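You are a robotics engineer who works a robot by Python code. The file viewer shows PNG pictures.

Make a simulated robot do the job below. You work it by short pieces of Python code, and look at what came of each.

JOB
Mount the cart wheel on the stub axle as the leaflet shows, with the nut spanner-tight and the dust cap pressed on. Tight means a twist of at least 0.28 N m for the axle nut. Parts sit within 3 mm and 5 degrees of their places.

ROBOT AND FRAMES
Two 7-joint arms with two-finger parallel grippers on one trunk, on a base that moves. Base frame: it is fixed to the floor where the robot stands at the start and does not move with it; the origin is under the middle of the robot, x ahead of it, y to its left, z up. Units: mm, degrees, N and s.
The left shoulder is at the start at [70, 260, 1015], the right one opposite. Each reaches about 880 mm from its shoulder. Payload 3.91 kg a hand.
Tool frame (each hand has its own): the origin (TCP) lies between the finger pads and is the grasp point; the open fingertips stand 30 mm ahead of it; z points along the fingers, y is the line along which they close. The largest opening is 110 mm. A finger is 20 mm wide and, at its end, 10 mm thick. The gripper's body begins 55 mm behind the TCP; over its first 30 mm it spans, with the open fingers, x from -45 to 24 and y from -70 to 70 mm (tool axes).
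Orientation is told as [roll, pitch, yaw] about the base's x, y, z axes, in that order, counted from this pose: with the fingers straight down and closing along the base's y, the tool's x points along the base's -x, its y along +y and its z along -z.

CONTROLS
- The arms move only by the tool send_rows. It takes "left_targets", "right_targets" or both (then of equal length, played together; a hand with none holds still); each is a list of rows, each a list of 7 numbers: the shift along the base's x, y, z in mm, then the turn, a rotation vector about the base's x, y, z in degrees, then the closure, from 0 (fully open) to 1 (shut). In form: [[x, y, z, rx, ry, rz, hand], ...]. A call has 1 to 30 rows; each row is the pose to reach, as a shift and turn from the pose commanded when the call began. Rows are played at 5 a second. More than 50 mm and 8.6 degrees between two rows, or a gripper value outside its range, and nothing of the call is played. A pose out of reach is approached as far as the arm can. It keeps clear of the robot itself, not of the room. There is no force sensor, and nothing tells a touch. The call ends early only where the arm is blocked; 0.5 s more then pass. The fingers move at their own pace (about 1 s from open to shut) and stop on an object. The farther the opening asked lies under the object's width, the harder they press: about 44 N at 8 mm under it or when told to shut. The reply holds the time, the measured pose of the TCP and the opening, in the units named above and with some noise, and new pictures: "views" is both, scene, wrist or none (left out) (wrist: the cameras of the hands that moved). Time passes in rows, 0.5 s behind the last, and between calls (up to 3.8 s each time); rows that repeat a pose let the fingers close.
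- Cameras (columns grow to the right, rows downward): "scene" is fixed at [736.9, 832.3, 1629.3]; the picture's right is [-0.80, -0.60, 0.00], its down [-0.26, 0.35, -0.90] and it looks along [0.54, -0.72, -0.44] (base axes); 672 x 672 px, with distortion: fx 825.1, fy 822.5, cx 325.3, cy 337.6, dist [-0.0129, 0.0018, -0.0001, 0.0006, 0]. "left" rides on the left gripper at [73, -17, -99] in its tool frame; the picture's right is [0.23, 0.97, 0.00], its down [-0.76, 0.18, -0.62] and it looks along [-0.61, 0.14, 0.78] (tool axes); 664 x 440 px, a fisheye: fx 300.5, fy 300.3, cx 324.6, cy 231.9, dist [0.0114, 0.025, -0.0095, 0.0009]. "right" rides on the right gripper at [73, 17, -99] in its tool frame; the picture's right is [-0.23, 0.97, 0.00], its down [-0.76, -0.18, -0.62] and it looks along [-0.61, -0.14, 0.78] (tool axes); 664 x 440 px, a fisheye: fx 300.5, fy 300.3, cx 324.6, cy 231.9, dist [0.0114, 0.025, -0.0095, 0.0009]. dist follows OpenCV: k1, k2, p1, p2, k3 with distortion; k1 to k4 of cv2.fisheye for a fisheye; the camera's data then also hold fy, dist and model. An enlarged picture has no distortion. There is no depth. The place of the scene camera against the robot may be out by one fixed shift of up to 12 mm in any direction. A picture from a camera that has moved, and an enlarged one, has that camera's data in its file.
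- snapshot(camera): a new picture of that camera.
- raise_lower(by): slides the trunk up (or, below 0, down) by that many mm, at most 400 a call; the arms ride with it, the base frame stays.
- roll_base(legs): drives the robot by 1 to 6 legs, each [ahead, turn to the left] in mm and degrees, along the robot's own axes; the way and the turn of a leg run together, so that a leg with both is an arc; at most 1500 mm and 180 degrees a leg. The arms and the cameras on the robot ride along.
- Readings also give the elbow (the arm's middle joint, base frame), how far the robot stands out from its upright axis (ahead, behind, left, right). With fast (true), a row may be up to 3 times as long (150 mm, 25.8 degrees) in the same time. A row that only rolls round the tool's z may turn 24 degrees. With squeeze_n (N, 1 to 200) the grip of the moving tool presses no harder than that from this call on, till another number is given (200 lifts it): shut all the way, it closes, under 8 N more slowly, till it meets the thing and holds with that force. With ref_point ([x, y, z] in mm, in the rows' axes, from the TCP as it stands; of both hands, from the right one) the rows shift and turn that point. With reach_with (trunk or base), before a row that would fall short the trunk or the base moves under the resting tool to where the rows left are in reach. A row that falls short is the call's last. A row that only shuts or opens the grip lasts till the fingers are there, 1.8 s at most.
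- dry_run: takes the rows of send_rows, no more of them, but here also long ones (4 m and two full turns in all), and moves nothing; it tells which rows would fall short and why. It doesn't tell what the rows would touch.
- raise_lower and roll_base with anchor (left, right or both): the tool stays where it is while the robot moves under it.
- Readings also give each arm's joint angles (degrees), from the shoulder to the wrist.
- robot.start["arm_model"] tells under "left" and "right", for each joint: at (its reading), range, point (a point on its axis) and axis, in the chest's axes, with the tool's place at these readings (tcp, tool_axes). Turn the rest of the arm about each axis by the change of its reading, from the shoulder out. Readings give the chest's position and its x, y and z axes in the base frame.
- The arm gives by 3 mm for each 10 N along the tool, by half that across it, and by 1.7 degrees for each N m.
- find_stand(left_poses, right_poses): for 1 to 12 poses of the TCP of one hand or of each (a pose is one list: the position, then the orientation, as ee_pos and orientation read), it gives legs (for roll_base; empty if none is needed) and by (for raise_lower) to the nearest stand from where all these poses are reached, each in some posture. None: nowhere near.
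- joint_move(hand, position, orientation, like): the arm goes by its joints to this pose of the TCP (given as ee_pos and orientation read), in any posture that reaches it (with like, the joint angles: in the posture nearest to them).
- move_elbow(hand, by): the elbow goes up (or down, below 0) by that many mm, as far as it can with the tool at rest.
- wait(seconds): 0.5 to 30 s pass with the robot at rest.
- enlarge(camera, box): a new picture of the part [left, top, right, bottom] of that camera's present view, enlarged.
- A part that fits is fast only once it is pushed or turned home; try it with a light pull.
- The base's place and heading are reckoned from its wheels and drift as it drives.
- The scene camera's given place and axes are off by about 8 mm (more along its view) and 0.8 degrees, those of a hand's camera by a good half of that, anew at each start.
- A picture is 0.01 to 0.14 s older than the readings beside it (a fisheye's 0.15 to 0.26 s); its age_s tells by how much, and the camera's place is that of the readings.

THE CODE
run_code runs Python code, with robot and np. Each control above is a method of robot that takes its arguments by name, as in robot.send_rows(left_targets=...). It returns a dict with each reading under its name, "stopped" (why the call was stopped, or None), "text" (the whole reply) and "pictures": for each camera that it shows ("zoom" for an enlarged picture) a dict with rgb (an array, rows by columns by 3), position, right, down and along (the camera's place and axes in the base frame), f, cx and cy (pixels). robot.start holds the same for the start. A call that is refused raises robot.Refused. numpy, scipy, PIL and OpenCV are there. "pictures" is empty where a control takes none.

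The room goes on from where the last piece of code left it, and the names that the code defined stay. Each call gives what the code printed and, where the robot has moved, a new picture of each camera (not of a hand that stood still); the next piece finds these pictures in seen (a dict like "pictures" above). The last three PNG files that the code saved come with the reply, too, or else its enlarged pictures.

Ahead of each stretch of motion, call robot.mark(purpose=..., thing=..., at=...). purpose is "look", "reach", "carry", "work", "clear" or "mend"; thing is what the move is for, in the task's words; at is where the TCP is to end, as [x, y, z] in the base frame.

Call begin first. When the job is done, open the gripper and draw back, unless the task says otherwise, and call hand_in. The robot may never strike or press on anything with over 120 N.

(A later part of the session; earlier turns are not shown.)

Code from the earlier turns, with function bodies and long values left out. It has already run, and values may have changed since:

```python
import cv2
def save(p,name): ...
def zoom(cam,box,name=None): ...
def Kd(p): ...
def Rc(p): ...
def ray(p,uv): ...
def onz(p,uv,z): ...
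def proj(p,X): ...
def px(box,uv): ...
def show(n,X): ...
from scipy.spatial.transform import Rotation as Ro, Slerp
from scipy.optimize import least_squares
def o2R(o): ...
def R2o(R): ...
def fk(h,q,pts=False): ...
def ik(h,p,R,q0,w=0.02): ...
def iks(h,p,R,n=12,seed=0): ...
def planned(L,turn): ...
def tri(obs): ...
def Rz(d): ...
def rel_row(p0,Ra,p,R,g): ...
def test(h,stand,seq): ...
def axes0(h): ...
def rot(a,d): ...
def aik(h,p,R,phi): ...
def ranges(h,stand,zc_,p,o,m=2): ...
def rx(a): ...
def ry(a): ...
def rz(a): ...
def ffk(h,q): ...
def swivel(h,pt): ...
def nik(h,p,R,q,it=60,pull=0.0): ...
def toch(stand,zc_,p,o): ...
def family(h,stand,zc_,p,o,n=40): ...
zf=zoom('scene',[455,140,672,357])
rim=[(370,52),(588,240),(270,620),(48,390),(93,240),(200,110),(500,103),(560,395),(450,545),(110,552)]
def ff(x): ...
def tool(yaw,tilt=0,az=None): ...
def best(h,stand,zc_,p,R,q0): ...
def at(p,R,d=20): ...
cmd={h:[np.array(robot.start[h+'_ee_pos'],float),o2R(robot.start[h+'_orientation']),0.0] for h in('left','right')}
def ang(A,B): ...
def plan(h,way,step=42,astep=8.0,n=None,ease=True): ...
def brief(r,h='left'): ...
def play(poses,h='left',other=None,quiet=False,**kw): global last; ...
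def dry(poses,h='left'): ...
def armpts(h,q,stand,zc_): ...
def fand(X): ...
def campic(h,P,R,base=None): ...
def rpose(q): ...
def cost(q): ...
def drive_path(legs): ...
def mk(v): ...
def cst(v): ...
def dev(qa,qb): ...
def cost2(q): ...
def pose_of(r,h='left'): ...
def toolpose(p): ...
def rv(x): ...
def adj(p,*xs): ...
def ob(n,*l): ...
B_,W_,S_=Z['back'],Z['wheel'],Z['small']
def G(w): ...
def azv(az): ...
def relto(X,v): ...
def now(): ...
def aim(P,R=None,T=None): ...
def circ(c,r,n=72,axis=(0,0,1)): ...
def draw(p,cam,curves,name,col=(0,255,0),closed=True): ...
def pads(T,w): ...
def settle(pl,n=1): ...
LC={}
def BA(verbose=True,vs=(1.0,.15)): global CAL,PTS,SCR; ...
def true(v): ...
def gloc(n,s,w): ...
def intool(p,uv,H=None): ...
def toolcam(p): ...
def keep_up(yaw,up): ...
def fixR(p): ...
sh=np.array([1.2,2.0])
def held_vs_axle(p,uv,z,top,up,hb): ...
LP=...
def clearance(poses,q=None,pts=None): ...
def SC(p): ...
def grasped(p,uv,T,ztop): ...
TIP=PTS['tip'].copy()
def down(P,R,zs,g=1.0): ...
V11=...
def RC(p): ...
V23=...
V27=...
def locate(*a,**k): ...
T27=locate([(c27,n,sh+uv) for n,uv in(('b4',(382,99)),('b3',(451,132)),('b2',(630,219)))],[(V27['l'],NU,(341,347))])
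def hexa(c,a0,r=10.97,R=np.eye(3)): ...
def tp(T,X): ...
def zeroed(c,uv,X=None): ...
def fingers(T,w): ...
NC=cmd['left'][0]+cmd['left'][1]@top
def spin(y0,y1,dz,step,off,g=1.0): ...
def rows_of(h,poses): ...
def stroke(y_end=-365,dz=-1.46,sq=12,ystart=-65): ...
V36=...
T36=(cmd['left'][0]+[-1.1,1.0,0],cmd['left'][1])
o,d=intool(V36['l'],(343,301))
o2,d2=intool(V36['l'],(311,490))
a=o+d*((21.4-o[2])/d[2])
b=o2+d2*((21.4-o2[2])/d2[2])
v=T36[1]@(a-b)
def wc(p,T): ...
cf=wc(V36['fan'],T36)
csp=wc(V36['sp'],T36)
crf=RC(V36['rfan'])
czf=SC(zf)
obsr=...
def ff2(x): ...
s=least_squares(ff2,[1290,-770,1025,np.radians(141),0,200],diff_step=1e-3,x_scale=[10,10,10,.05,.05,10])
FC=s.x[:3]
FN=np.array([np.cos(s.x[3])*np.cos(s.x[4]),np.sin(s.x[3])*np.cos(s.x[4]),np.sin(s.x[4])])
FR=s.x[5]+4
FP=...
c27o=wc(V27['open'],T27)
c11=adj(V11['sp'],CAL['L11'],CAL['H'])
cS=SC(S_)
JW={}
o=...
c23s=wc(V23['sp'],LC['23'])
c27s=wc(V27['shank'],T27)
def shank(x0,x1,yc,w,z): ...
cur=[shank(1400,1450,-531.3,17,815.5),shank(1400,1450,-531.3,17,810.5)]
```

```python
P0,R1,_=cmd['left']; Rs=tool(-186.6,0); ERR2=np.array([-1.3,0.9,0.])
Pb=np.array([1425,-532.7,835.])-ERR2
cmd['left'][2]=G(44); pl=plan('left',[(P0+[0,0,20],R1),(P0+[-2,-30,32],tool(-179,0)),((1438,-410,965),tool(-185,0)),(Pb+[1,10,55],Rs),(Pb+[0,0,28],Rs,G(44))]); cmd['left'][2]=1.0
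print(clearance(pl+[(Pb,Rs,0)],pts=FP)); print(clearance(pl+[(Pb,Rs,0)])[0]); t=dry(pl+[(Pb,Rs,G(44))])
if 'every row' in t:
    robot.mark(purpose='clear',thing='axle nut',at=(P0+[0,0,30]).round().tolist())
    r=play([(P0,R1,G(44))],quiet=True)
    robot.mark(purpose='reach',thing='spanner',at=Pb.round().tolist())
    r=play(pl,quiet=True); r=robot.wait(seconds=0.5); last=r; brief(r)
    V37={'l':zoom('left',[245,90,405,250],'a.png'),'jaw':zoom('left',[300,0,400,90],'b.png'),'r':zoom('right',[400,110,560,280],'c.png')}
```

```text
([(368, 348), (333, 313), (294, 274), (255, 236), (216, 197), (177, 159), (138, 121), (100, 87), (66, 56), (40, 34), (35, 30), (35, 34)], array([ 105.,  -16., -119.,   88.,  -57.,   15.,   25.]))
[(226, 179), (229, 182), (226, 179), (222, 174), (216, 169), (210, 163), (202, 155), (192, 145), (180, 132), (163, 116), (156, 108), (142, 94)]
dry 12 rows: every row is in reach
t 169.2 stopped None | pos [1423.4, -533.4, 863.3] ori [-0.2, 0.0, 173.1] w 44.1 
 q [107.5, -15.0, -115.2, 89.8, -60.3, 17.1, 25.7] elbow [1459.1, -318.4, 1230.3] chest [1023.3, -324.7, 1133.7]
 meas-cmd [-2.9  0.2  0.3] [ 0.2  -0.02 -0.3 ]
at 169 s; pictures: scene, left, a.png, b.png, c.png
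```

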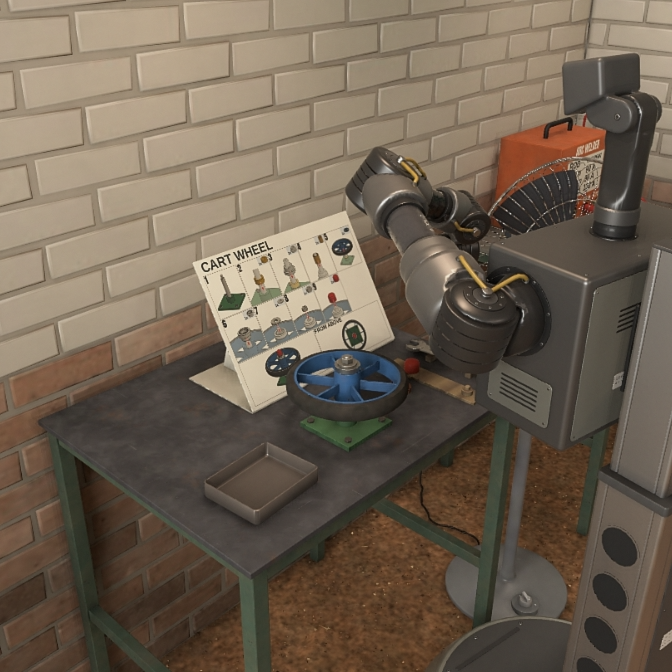

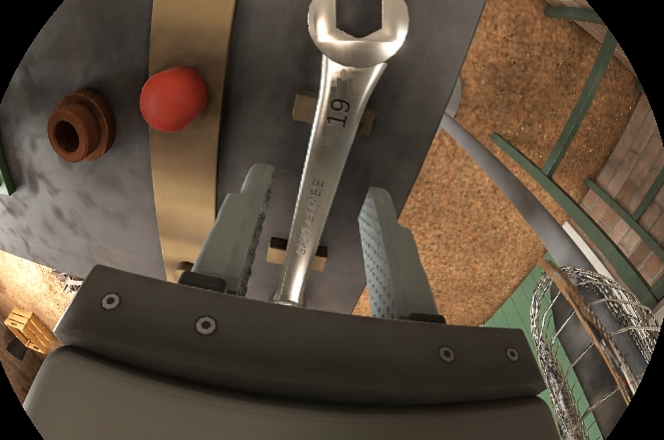

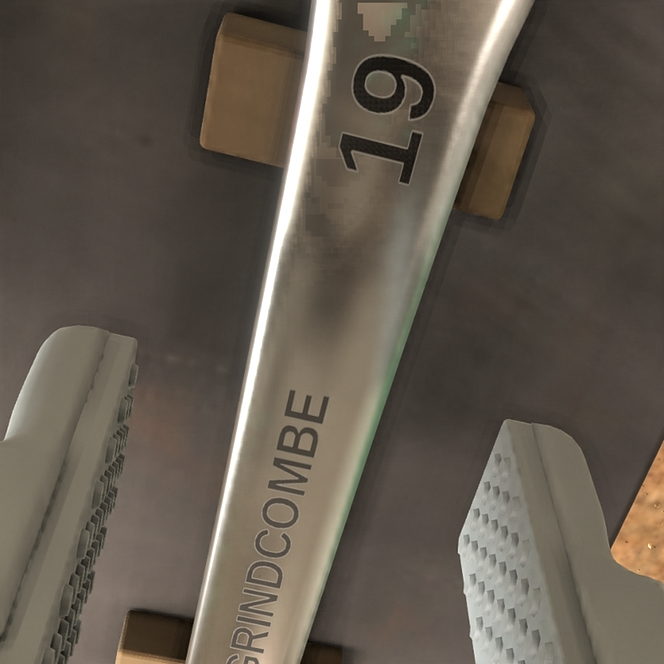

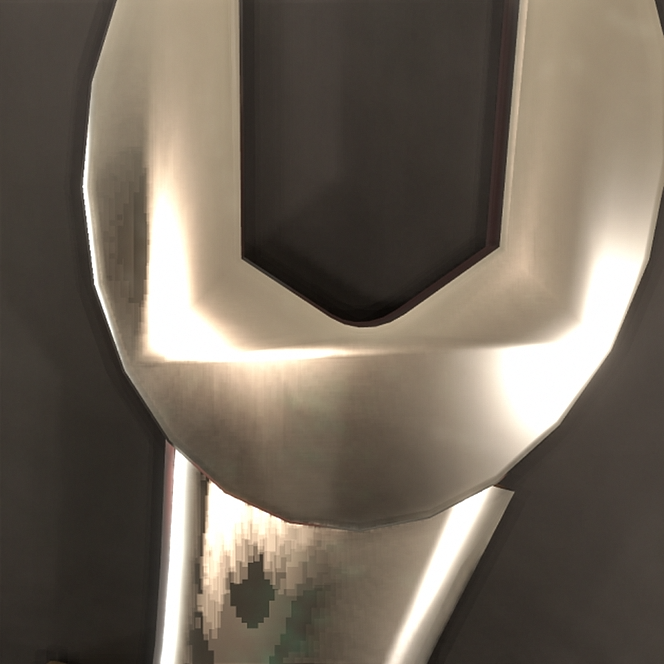

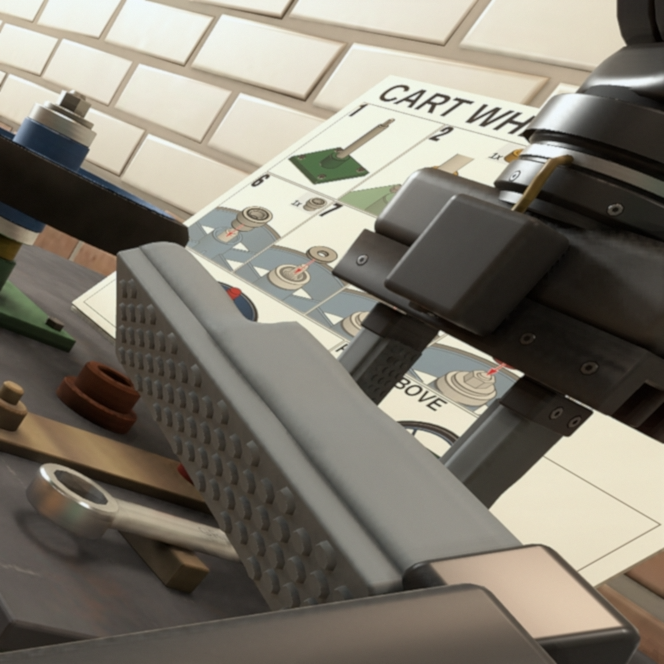

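```python
c37=RC(V37['r']); T37=locate([(c37,n,sh+uv) for n,uv in(('b4',(361,260)),('b2',(528,339)),('b1',(589,368)))])
def ont(p,uvs,zt):
    out=[]
    for uv in uvs: o,d=intool(p,uv); out.append(o+d*((zt-o[2])/d[2]))
    return np.array(out)
zt=T37[0][2]-815.5
Le=ont(V37['l'],[(281,170),(257,320),(222,490),(188,655)],zt); Re=ont(V37['l'],[(466,170),(415,320),(358,490),(303,655)],zt); print(Le.round(1),Re.round(1))
pL=np.polyfit(Le[:,0],Le[:,1],1); pR=np.polyfit(Re[:,0],Re[:,1],1); yc=(pL[1]+pR[1])/2; an=np.degrees((pL[0]+pR[0])/2); print('centre y',yc,'angle',an,'width',pR[1]-pL[1])
J=ont(V37['jaw'],[(242,259),(500,247),(240,5),(518,5),(357,326)],T37[0][2]-817.5); print(J.round(1), tp(T37,J).round(1))
assert abs(yc)<5 and abs(an)<4
mv=cmd['left'][1]@[0,yc,0]+[0,0,834.5-T37[0][2]]; print(mv)
Pg=cmd['left'][0]+mv; Rg=Rz(-an)@cmd['left'][1]; SPG=(Pg.copy(),Rg.copy())
pl=plan('left',[(Pg,Rg,G(34))],step=14)
r=play(pl+[pl[-1],(Pg,Rg,1.0)],squeeze_n=35,quiet=True); r=robot.wait(seconds=0.5); last=r; brief(r)
V38={'l':zoom('left',[245,110,405,270],'a.png'),'jaw':zoom('left',[295,0,425,100],'b.png'),'r':zoom('right',[400,110,560,280],'c.png')}
```

```text
located-cmd [-1.02  0.88 -0.99] [ 0.08  0.03 -0.18] res [ 0.1  0.2 -0.6 -0.4  0.5 -0.1]
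[[ 27.9  -9.8  46.5]
 [  7.8  -8.9  46.5]
 [-20.   -8.7  46.5]
 [-53.6  -8.5  46.5]] [[ 33.2  12.3  46.5]
 [ 12.7  11.7  46.5]
 [-15.3  11.   46.5]
 [-49.1  10.1  46.5]]
centre y 1.1376138590589537 angle 0.3494324806559699 width 20.50572779060501
[[ 75.1  -9.9  44.5]
 [ 80.4   9.2  44.5]
 [ 88.7 -13.7  44.5]
 [ 93.3   5.5  44.5]
 [ 73.3   0.   44.5]] [[1501.  -531.7  817.5]
 [1504.  -551.3  817.4]
 [1514.9 -529.6  817.5]
 [1517.2 -549.1  817.4]
 [1498.  -541.3  817.4]]
[ -0.1307541   -1.13007463 -27.51488542]
t 172.3 stopped None | pos [1423.6, -532.8, 834.7] ori [-0.3, 0.2, 173.2] w 19.9 
 q [104.3, -15.9, -117.2, 88.4, -59.4, 14.5, 25.1] elbow [1458.3, -321.6, 1210.8] chest [1023.5, -324.8, 1133.7]
 meas-cmd [-2.57  1.93 -0.79] [ 0.27 -0.23  0.15]
at 172 s; pictures: scene, left, a.png, b.png, c.png
```

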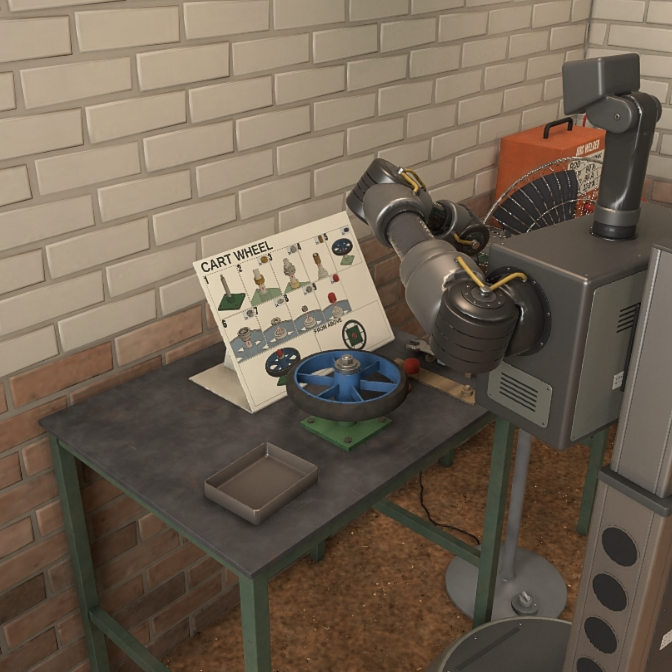

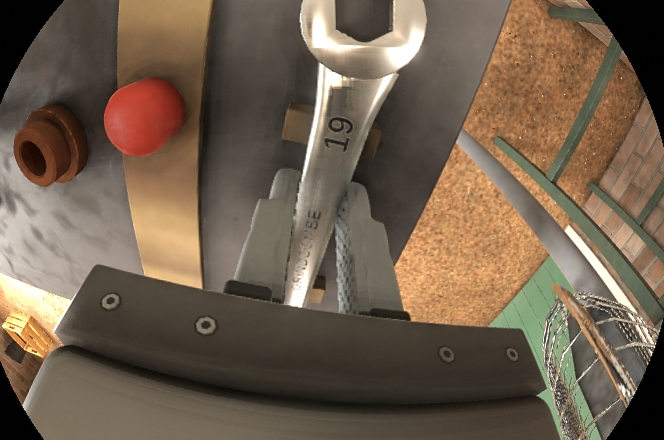

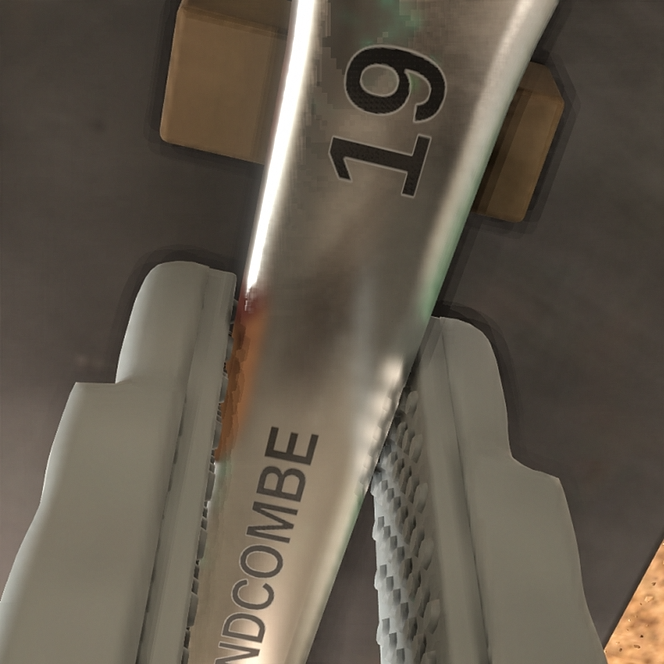

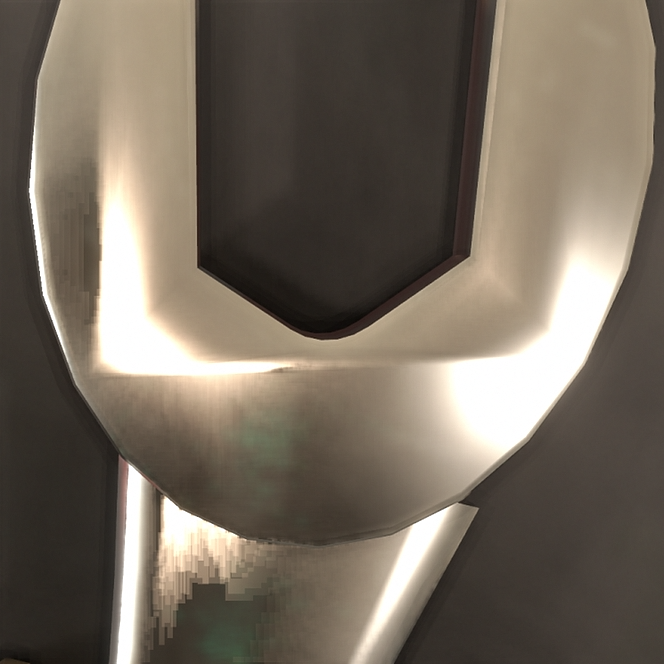

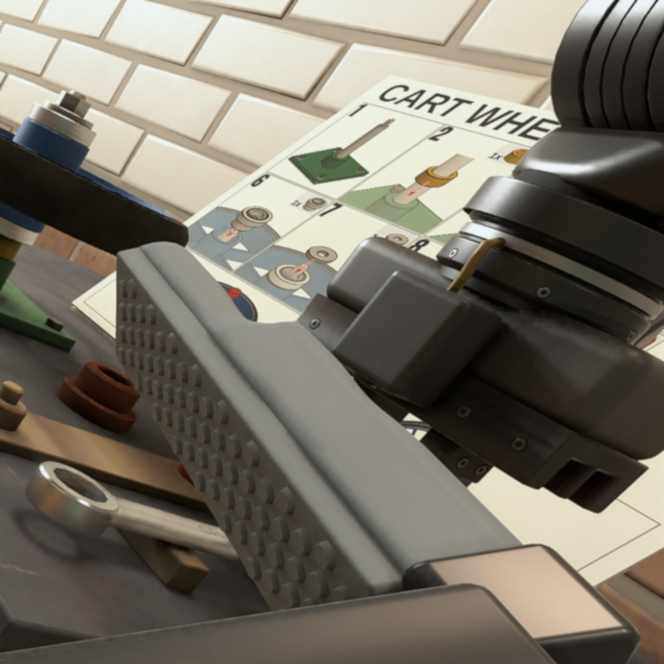

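```python
c38=RC(V38['r']); T38=locate([(c38,n,sh+uv) for n,uv in(('b4',(314,323)),('b2',(463,412)),('b1',(520,444)))])
ZJ=T38[0][2]-817.5
def jaw(p,uvs,zt):
    J=ont(p,uvs,zt); a=(J[2]-J[0])/np.linalg.norm(J[2]-J[0])+(J[3]-J[1])/np.linalg.norm(J[3]-J[1]); a/=np.linalg.norm(a); w=np.linalg.norm(J[1]-J[0])
    c=(J[0]+J[1])/2+a*5.7; print('jaw centre',c.round(2),'angle',np.degrees(np.arctan2(a[1],a[0])).round(2),'width',round(w,2)); return c,a
JC,JA=jaw(V38['jaw'],[(198,267),(470,257),(195,5),(496,5)],ZJ)
NUTAZ=7.5; jang=np.degrees(np.arctan2(JA[1],JA[0])); yaw1=(NUTAZ+120)+jang-180; Ra=tool(yaw1,0); print(yaw1,np.degrees(np.arctan2(*(Ra@JA)[1::-1])))
NT=np.r_[NC[:2],944.6]   # nut top centre, command frame
Pin=NT+[0,0,-0.6]-Ra@JC; Pa=Pin-Ra@JA*29+[0,0,4]
P0,R0g,_=cmd['left']
pl=plan('left',[(P0+[0,3,40],R0g),((1432,-480,935),tool(-180,0)),((1462,-395,985),tool(-135,0)),((1496,-335,985),tool(-85,0)),(Pa+[1,-3,10],tool(yaw1-1.5,0)),(Pa,Ra)],step=36,astep=8.3)
SPP=np.array([[x,y,20.] for x in np.linspace(-138,100,18) for y in(-18,18)])
WH=np.concatenate([circ([TIP[0],TIP[1],z],rr) for z,rr in((906,105),(895,112),(906,60),(935,23),(946,8))])
for nm,pts in(('fan',FP),('leaflet',LP),('wheel',WH)): print(nm,[round(np.min(np.linalg.norm((p+SPP@R.T)[:,None]-pts[None],axis=2))) for p,R,g in pl])
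print(clearance(pl,pts=FP))
def arc(P,R,deg,n,C=None,g=1.0):
    C=NT if C is None else C; return [(np.r_[(C+Rz(deg*k/n)@(P-C))[:2],P[2]],Rz(deg*k/n)@R,g) for k in range(1,n+1)]
t=dry(pl+[(Pin,Ra,1.0)]+arc(Pin,Ra,-62,8))
```

```text
located-cmd [-1.65  0.65 -1.34] [ 0.07  0.01 -0.13] res [ 0.2  0.6  0.6 -0.6 -0.6 -0.1]
jaw centre [82.33 -2.76 16.64] angle -15.62 width 19.78
-68.11786115796792 127.50000000000001
fan [113, 107, 122, 142, 153, 155, 148, 140, 135, 129, 128, 132, 143, 152, 166, 185, 209, 216]
leaflet [51, 68, 81, 90, 96, 102, 107, 113, 118, 124, 130, 137, 146, 148, 127, 105, 82, 74]
wheel [199, 184, 158, 132, 112, 95, 79, 68, 61, 59, 59, 54, 42, 35, 29, 22, 12, 4]
([(35, 31), (46, 38), (73, 62), (102, 87), (123, 103), (143, 120), (161, 141), (178, 161), (192, 183), (204, 203), (215, 215), (225, 226), (235, 239), (245, 247), (255, 256), (267, 268), (276, 272), (277, 273)], array([ 123.,   20., -119.,  118.,  -61.,   20.,  134.]))
dry 27 rows: every row is in reach
at 172 s; pictures: scene
```

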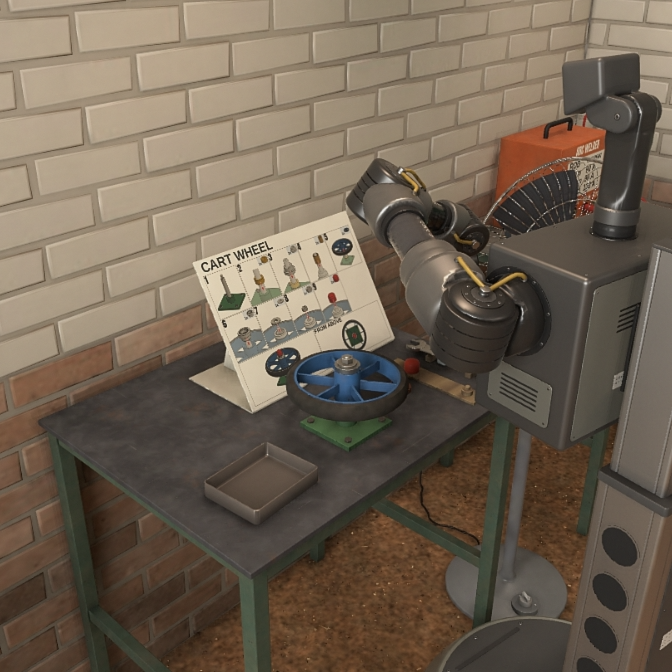

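```python
robot.mark(purpose='carry',thing='spanner',at=Pin.round().tolist())
r=play(pl,quiet=True); r=robot.wait(seconds=0.5); last=r; brief(r)
V39={'jaw':zoom('left',[295,0,425,100]),'wide':zoom('left',[240,0,480,40],'a.png'),'r':zoom('right',[398,90,468,160],'b.png'),'s':zoom('scene',[315,320,390,395],'c.png')}
print(V39['wide']['f'],V39['wide']['cx'],V39['wide']['cy'])
```

```text
t 177.5 stopped None | pos [1505.5, -311.5, 964.6] ori [-0.2, 0.0, -68.4] w 19.9 
 q [116.8, 22.7, -108.8, 117.6, -71.4, 18.3, 132.3] elbow [1510.7, -81.6, 1287.8] chest [1023.3, -325.6, 1134.7]
 meas-cmd [-1.41  0.93 -0.04] [-0.07  0.19 -0.28]
617.9 221.8 890.2
at 178 s; pictures: scene, left, a.png, b.png, c.png
```

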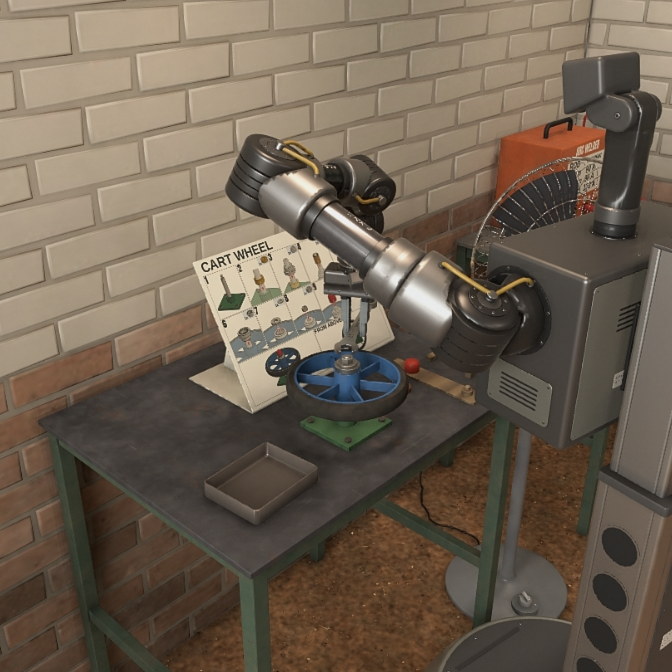

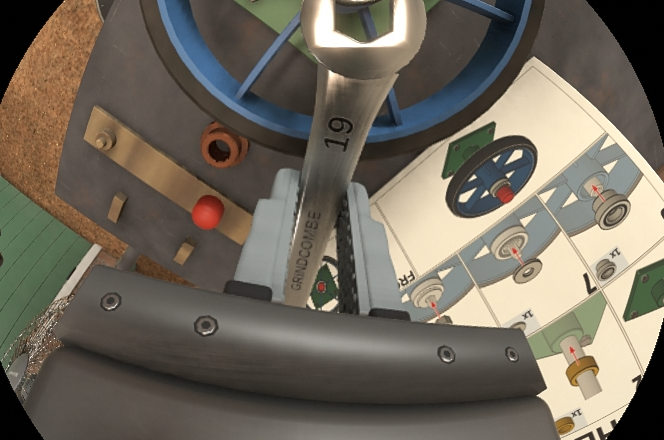

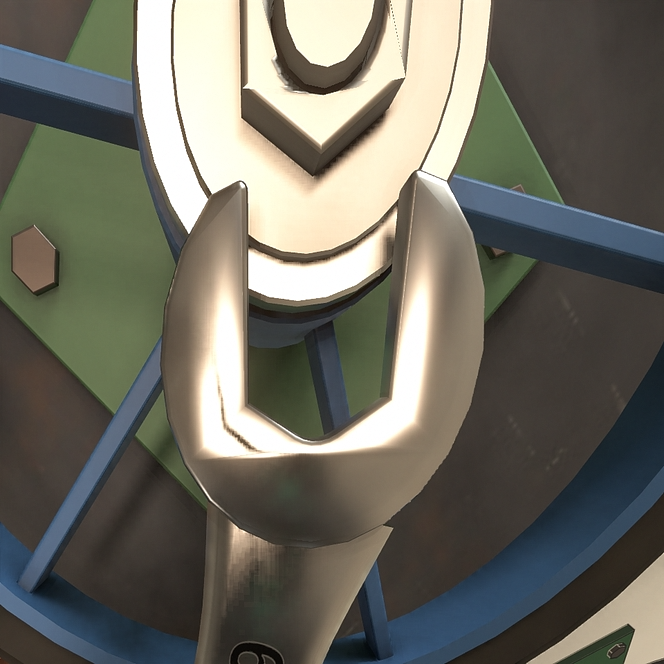

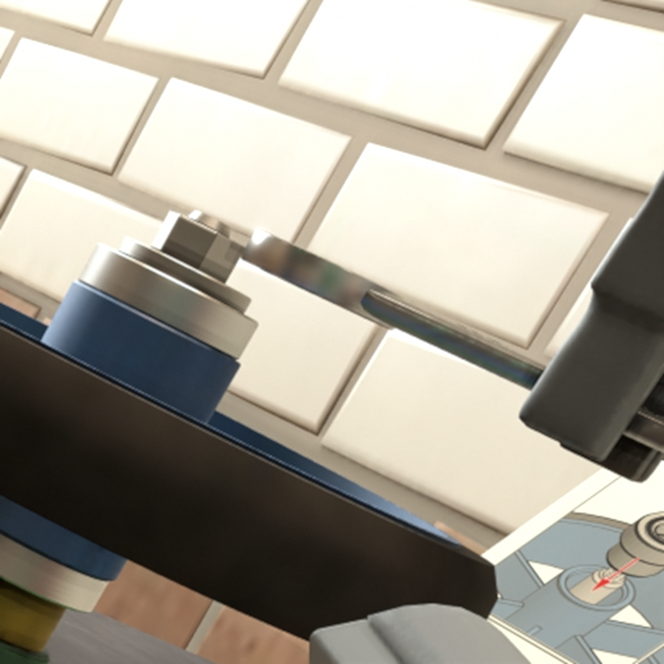

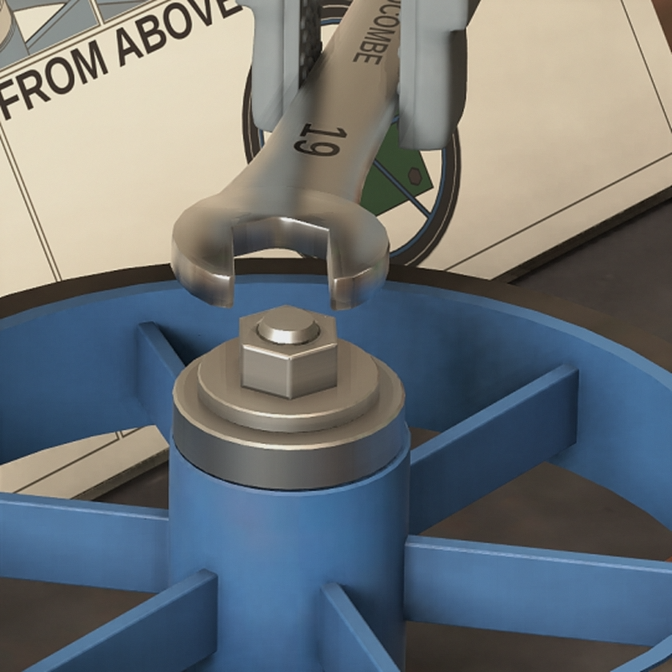

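```python
JC2,JA2=jaw(V39['wide'],[(246,404),(390,398),(244,182),(418,171)],ZJ)
for dzn in(3.4,5,6):
    N=ont(V39['wide'],[(243,87),(320,146),(405,77)],ZJ+dzn+.3); mid=(N[0]+N[2])/2; a=mid-N[1]; ax_=np.cross([0,0,1.],N[0]-N[2]); ax_/=np.linalg.norm(ax_); c=mid+ax_*5.48
    print(dzn,'AF',np.linalg.norm(N[0]-N[2]).round(2),'axis',np.degrees(np.arctan2(ax_[1],ax_[0])).round(1),np.degrees(np.arctan2(a[1],a[0])).round(1),'along',((c-JC2)@JA2).round(2),'across',((c-JC2)@np.cross([0,0,1.],JA2)).round(2))
Tn=(cmd['left'][0]+(TIP-np.r_[NC[:2],TIP[2]]),cmd['left'][1]); nrm=np.cross([0,0,1.],JA2)
jw=np.array([JC2+JA2*a_+nrm*b_ for a_,b_ in((15.5,9.9),(-5.7,9.9),(-11,0),(-5.7,-9.9),(15.5,-9.9))]); sk=np.array([[60,10,ZJ+1.2],[-10,10,ZJ+1.2],[-10,-10,ZJ+1.2],[60,-10,ZJ+1.2]])
nutw=[hexa(np.r_[TIP[:2],z],NUTAZ) for z in(944.5,934.5)]
rr=RC(V39['r']); draw(V39['r'],zeroed(rr,(209,219)),[tp(Tn,jw),tp(Tn,jw+[0,0,8]),tp(Tn,sk)]+nutw+fingers(Tn,20),'a.png')
ss=SC(V39['s']); draw(V39['s'],zeroed(ss,(289,319)),[tp(Tn,jw),tp(Tn,jw+[0,0,8])]+nutw,'b.png')
```

```text
jaw centre [82.29 -2.74 16.64] angle -14.76 width 20.29
3.4 AF 18.85 axis -15.6 -13.9 along 29.02 across -1.08
5 AF 19.11 axis -15.6 -13.9 along 29.42 across -0.9
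6 AF 19.28 axis -15.6 -13.9 along 29.67 across -0.8
zero shift [-5.5 -1.8]
zero shift [-5.1 -0.4]
at 178 s; pictures: a.png, b.png
```

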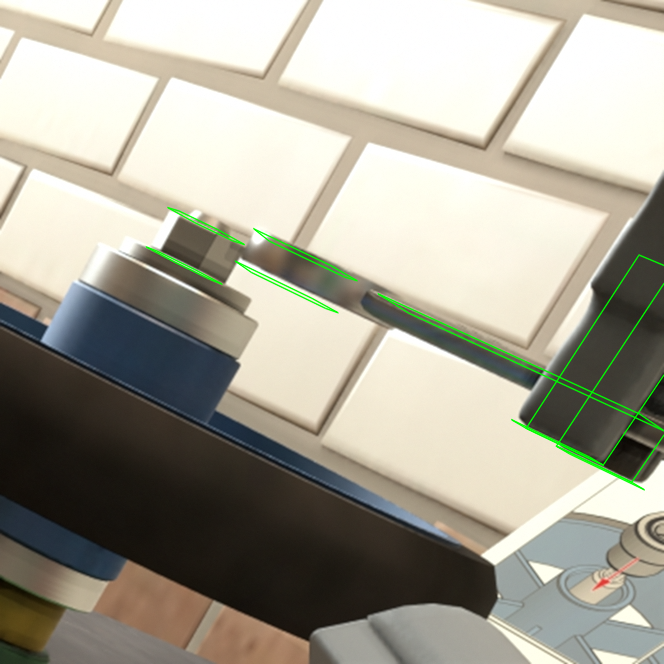

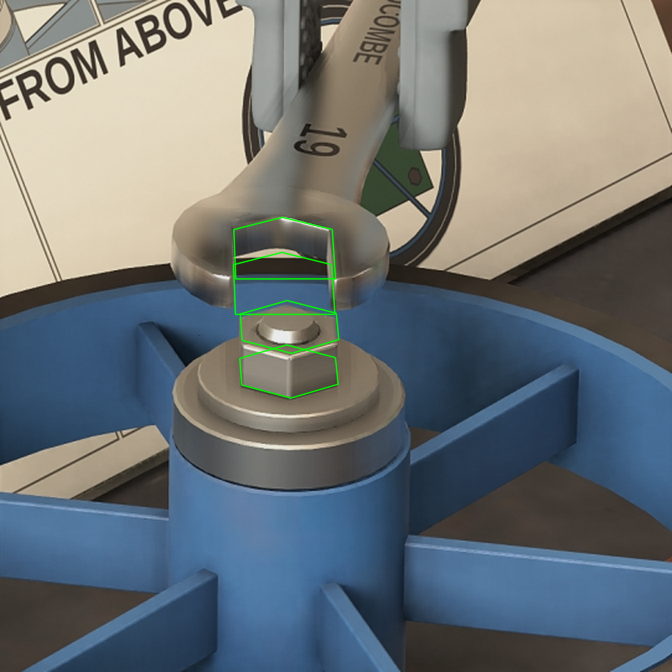

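```python
P0,Ra,_=cmd['left']; ja=Ra@(JA+JA2)/2; P1=P0+Ra@nrm*(-0.8)+[0,0,-5.2]
pl=[(P0+(P1-P0)*.7+ja*1,Ra,1.0)]+[(P1+ja*s_,Ra,1.0) for s_ in(3,7,11,15,19,23,26.5,28.7)]
robot.mark(purpose='work',thing='axle nut, with the spanner',at=pl[-1][0].round().tolist())
r=play(pl,quiet=True); r=robot.wait(seconds=0.5); last=r; brief(r)
V40={'wide':zoom('left',[270,0,450,50],'a.png'),'r':zoom('right',[398,90,468,160],'b.png'),'s':zoom('scene',[315,320,390,395],'c.png'),'g':zoom('left',[245,110,405,270])}
```

```text
t 180.3 stopped None | pos [1488.3, -289.7, 960.5] ori [-0.1, 0.0, -68.1] w 19.9 
 q [117.5, 25.5, -109.1, 124.0, -70.6, 16.8, 136.0] elbow [1511.1, -58.8, 1287.9] chest [1022.7, -325.5, 1135.0]
 meas-cmd [-0.66  0.31  1.06] [-0.04  0.09  0.02]
at 180 s; pictures: scene, left, a.png, b.png, c.png
```

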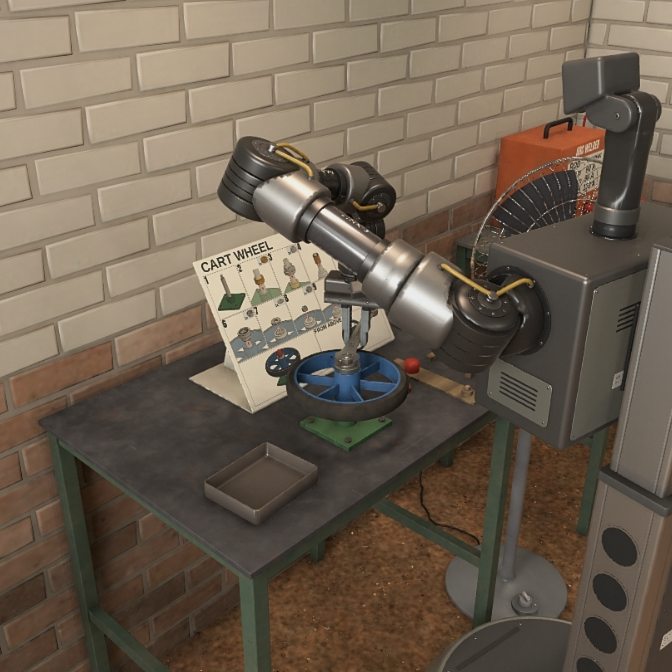

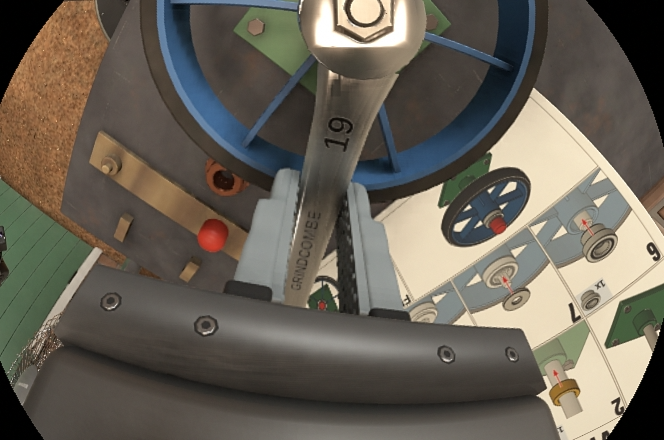

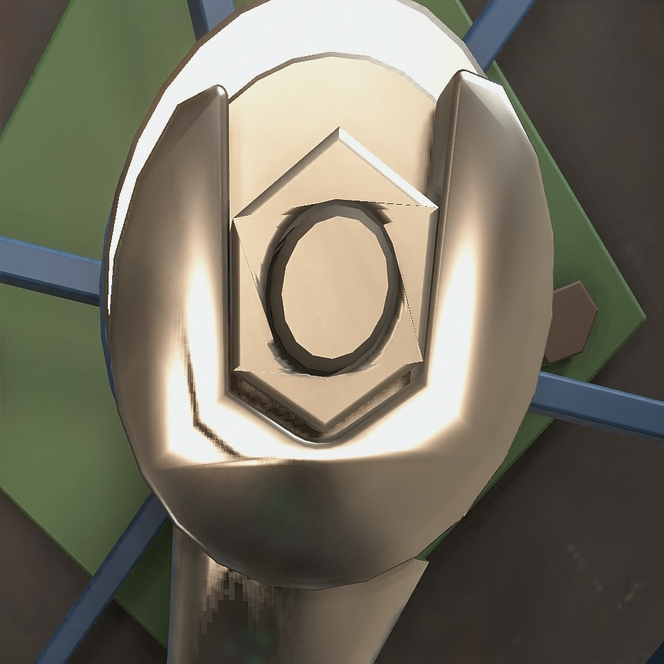

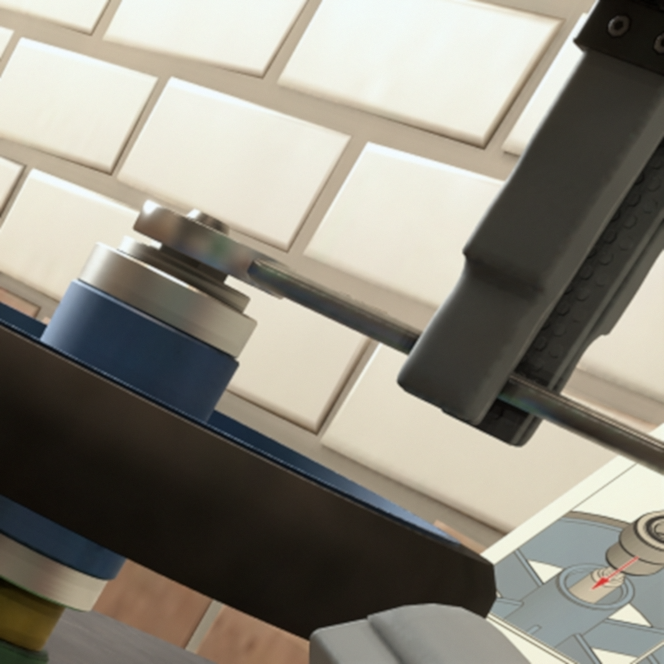

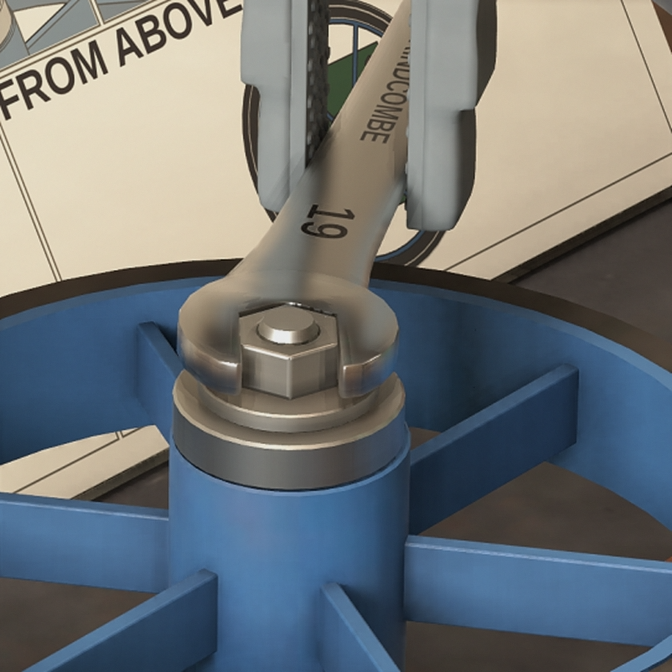

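```python
tipt=ont(V40['wide'],[(335,288)],ZJ-1.2)[0]; print('tip in tool',tipt,'jaw centre',JC2)
P0,Ra,_=cmd['left']; CC=P0+Ra@tipt; Pst=P0+ja*0.9+[0,0,-0.8]; print(CC,np.linalg.norm((Pst-CC)[:2]))
def gray(p): return cv2.cvtColor(np.asarray(p['rgb']).astype(np.uint8),cv2.COLOR_RGB2GRAY).astype(np.float32)
def match(im,tpl,c,rad=45):
    h,w=tpl.shape; x0=int(c[0]-w//2-rad); y0=int(c[1]-h//2-rad); x0=max(x0,0); y0=max(y0,0)
    s=cv2.matchTemplate(im[y0:y0+h+2*rad,x0:x0+w+2*rad],tpl,cv2.TM_CCOEFF_NORMED); _,m,_,(x,y)=cv2.minMaxLoc(s)
    def sub(a,b,c_): return 0.5*(a-c_)/(a-2*b+c_)
    dx=sub(*s[y,x-1:x+2]) if 0<x<s.shape[1]-1 else 0; dy=sub(*s[y-1:y+2,x]) if 0<y<s.shape[0]-1 else 0
    return np.array([x0+x+dx+w//2,y0+y+dy+h//2]),m
def patch(im,c,hw,hh): return im[int(c[1])-hh:int(c[1])+hh+1,int(c[0])-hw:int(c[0])+hw+1].copy()
TPL=patch(gray(V40['wide']),(335,288),72,90); LOG=[]; TH=[0.]
def turn_to(th):
    n=max(1,int(np.ceil(abs(th-TH[0])/2.5))); pl=[]
    for k in range(1,n+1):
        a=TH[0]+(th-TH[0])*k/n; pl.append((np.r_[(CC+Rz(-a)@(Pst-CC))[:2],Pst[2]],Rz(-a)@Ra,1.0))
    play(pl,quiet=True); r=robot.wait(seconds=0.5); TH[0]=th; P,R,_=cmd['left']
    w=zoom('left',[270,0,450,50]); s=zoom('scene',[315,320,390,395]); uv,m=match(gray(w),TPL,(335,288)); t=ont(w,[uv],ZJ-1.2)[0]-tipt
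    tang=R@[0,-1,0]; e=(np.array(r['left_ee_pos'])-P); ec=toolpose(w)[0]-P; yl=np.degrees(Ro.from_matrix(o2R(r['left_orientation'])@R.T).as_rotvec())[2]; yc=np.degrees(Ro.from_matrix(toolpose(w)[1]@R.T).as_rotvec())[2]
    LOG.append(dict(th=th,w=w,s=s,P=P,R=R,t=t,g=zoom('left',[245,110,405,270])))
    print('th %.1f tip shift x %.2f y %.2f (%.2f) | yaw lag %.2f %.2f | tangential err %.2f %.2f | w %.1f'%(th,t[0],t[1],m,yl,yc,(e-[-1.6,1.1,0])@tang,(ec-[-1,1.5,0])@tang,r['left_width'])); return t,yl
for th in(2.5,5,7):
    t,yl=turn_to(th)
    if abs(t[1])+1.43*max(yl,0)>2.2: break
save(LOG[-1]['w'],'a.png'); save(LOG[-1]['s'],'b.png')
```

```text
tip in tool [84.11449073 -2.95715975 15.44324644] jaw centre [82.28946059 -2.73864053 16.64324644]
[1454.87089352 -213.057741    944.        ] 83.29042370791052
th 2.5 tip shift x -0.01 y -0.05 (0.98) | yaw lag 0.12 0.04 | tangential err -2.25 -1.55 | w 19.9
th 5.0 tip shift x 0.01 y -0.10 (0.97) | yaw lag -0.08 -0.13 | tangential err -1.15 -1.00 | w 19.9
th 7.0 tip shift x 0.03 y -0.09 (0.96) | yaw lag 0.02 -0.04 | tangential err -0.92 -0.79 | w 19.9
at 184 s; pictures: scene, left, a.png, b.png
```

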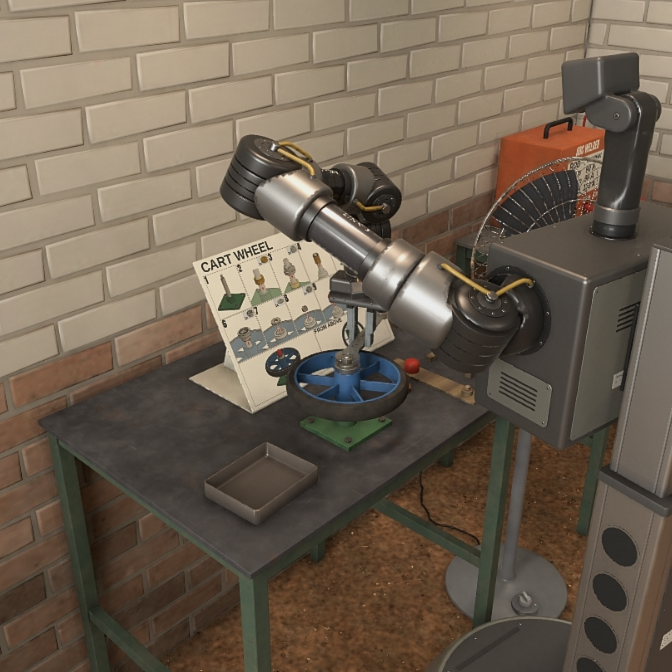

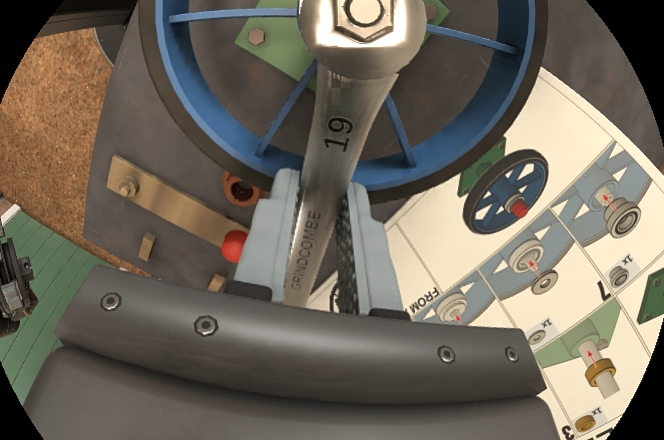

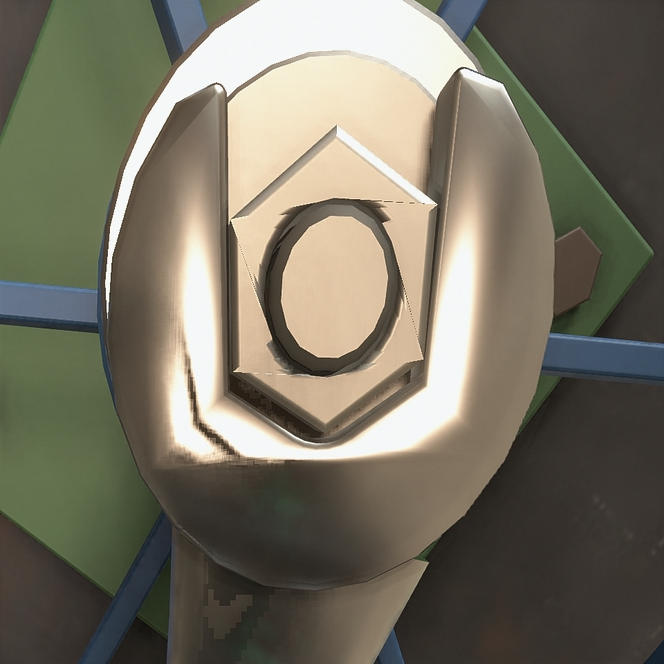

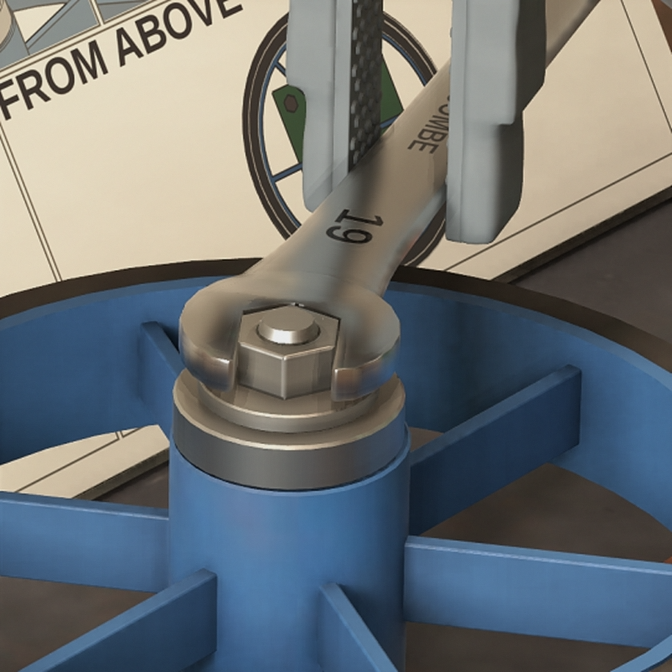

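```python
for th in(10,13,16,19,22):
    t,yl=turn_to(th)
    if abs(t[1])+1.43*max(yl,0)>1.0: break
save(LOG[-1]['w'],'a.png'); save(LOG[-1]['s'],'b.png')
```

```text
th 10.0 tip shift x 0.04 y -0.11 (0.95) | yaw lag 0.02 -0.06 | tangential err -1.93 -1.61 | w 19.9
th 13.0 tip shift x 0.03 y -0.20 (0.94) | yaw lag -0.18 -0.21 | tangential err -0.86 -1.52 | w 19.9
th 16.0 tip shift x 0.05 y -0.18 (0.93) | yaw lag -0.28 -0.35 | tangential err -2.14 -1.29 | w 19.9
th 19.0 tip shift x 0.03 y -0.18 (0.93) | yaw lag -0.18 -0.33 | tangential err -2.11 -1.68 | w 19.9
th 22.0 tip shift x 0.07 y -0.19 (0.92) | yaw lag -0.18 -0.21 | tangential err -1.78 -2.00 | w 19.9
at 190 s; pictures: scene, left, a.png, b.png
```

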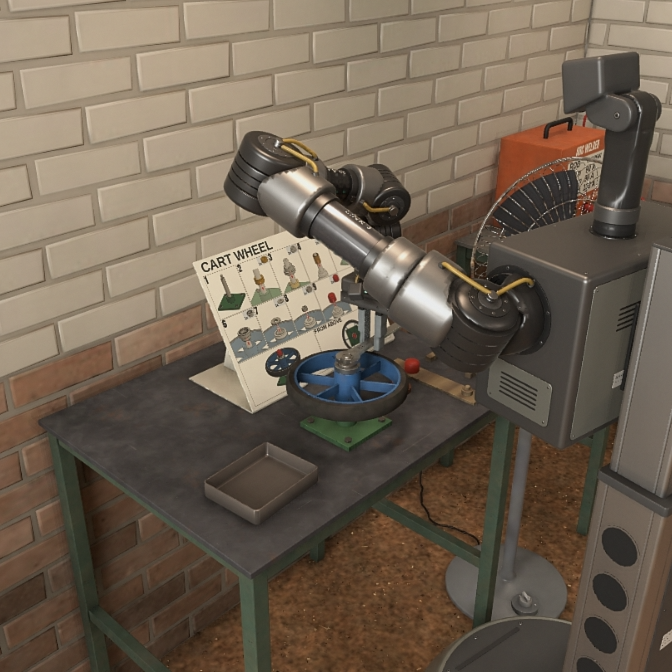

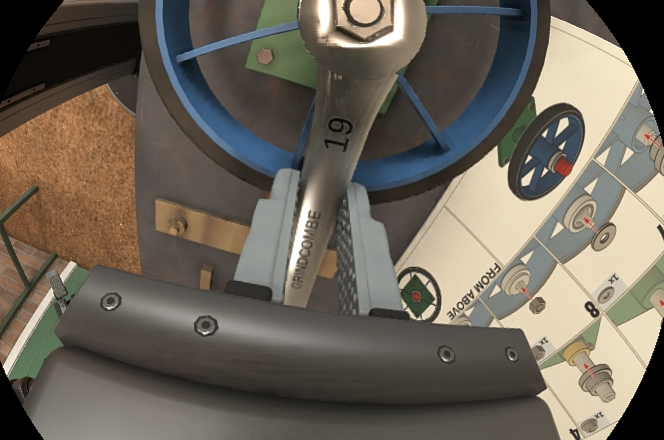

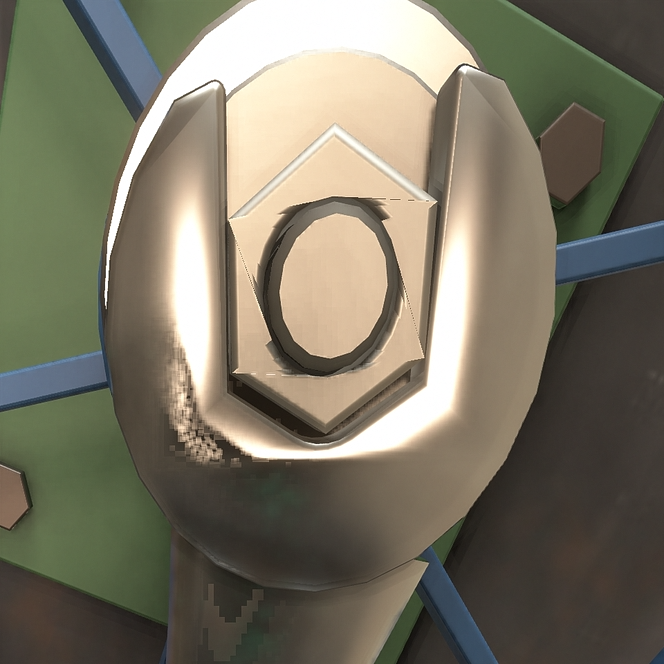

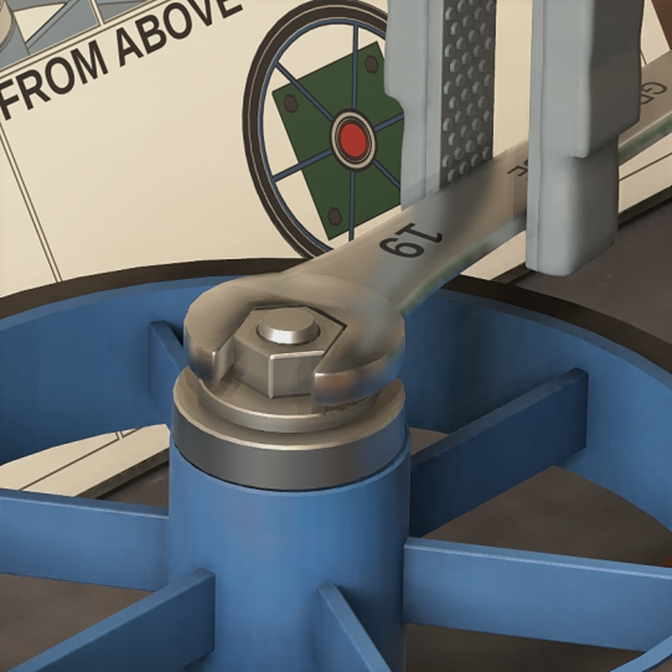

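```python
def edge_x(im,x0,y,rad=9):
    rgb=np.asarray(im['rgb']).astype(float)[int(y)-4:int(y)+5]; b=(rgb[...,2]-rgb[...,0]).mean(0); g=np.abs(np.gradient(b)); xs=np.arange(int(x0-rad),int(x0+rad+1)); i=xs[np.argmax(g[xs])]
    w=g[i-2:i+3]; return (w*np.arange(i-2,i+3)).sum()/w.sum()
def lag(s,P,R):
    c=SC(s); T=(P+[-1.1,1,0],R); out=[]
    for sg_ in(1,-1):
        pts=tp(T,[[x,sg_*y,16] for x,y in((9,20.5),(-9,20.5),(7,22),(-7,22),(10,12),(-10,12))]); uv=proj(c,pts); k=np.argmin(uv[:,0]) if sg_>0 else np.argmax(uv[:,0])
        out.append((uv[k,0],edge_x(s,uv[k,0]-3,uv[k,1],12)))
    out=np.array(out); g=(proj(c,T[0]+R@[0,-1,16])-proj(c,T[0]+R@[0,0,16]))[0]
    return (out[:,0].mean()-out[:,1].mean())/g,out.round(1).tolist()
print(0,lag(V40['s'],P0,Ra))
for L in LOG: print(L['th'],lag(L['s'],L['P'],L['R']))
```

```text
0 (np.float64(2.0160661042828596), [[258.2, 244.7], [480.7, 475.2]])
2.5 (np.float64(1.7687403610251873), [[275.2, 266.2], [498.5, 491.0]])
5 (np.float64(0.8539971531234626), [[292.1, 290.1], [515.8, 510.0]])
7 (np.float64(1.783531322032327), [[305.7, 295.9], [529.4, 522.9]])
10 (np.float64(1.1569824485717797), [[325.9, 321.7], [549.2, 543.1]])
13 (np.float64(1.0849940380215466), [[346.1, 342.1], [568.5, 562.9]])
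16 (np.float64(0.9196490900215096), [[366.2, 362.7], [587.1, 582.7]])
19 (np.float64(2.0449379902536386), [[386.1, 372.9], [605.0, 601.0]])
22 (np.float64(1.157609621766935), [[405.7, 400.4], [622.1, 618.1]])
at 190 s; pictures: none, as the robot has not moved
```

```python
for l in LOG: print(l['th'], np.round(l['t'],2), lag(l['s'],l['P'],l['R']))
a=26
robot.mark(purpose='work',thing='axle nut (tighten with the spanner)',at=list(np.round(np.r_[(CC+Rz(-a)@(Pst-CC))[:2],Pst[2]],1)))
turn_to(a); l=LOG[-1]; print(lag(l['s'],l['P'],l['R']))
save(LOG[-1]['w']['rgb'],'a.png') if False else None
from PIL import Image
Image.fromarray(LOG[-1]['s']['rgb']).save('b.png'); Image.fromarray(LOG[-1]['w']['rgb']).save('a.png')
```

```text
2.5 [-0.01 -0.05  0.  ] (np.float64(1.7687403610251873), [[275.2, 266.2], [498.5, 491.0]])
5 [ 0.01 -0.1   0.  ] (np.float64(0.8539971531234626), [[292.1, 290.1], [515.8, 510.0]])
7 [ 0.03 -0.09  0.  ] (np.float64(1.783531322032327), [[305.7, 295.9], [529.4, 522.9]])
10 [ 0.04 -0.11  0.  ] (np.float64(1.1569824485717797), [[325.9, 321.7], [549.2, 543.1]])
13 [ 0.03 -0.2   0.  ] (np.float64(1.0849940380215466), [[346.1, 342.1], [568.5, 562.9]])
16 [ 0.05 -0.18  0.  ] (np.float64(0.9196490900215096), [[366.2, 362.7], [587.1, 582.7]])
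19 [ 0.03 -0.18  0.  ] (np.float64(2.0449379902536386), [[386.1, 372.9], [605.0, 601.0]])
22 [ 0.07 -0.19  0.  ] (np.float64(1.157609621766935), [[405.7, 400.4], [622.1, 618.1]])
th 26.0 tip shift x 0.08 y -0.18 (0.91) | yaw lag -0.18 -0.26 | tangential err -2.87 -1.53 | w 19.9
(np.float64(2.0022320322860323), [[431.2, 419.2], [643.7, 640.1]])
at 192 s; pictures: scene, left, b.png, a.png
```

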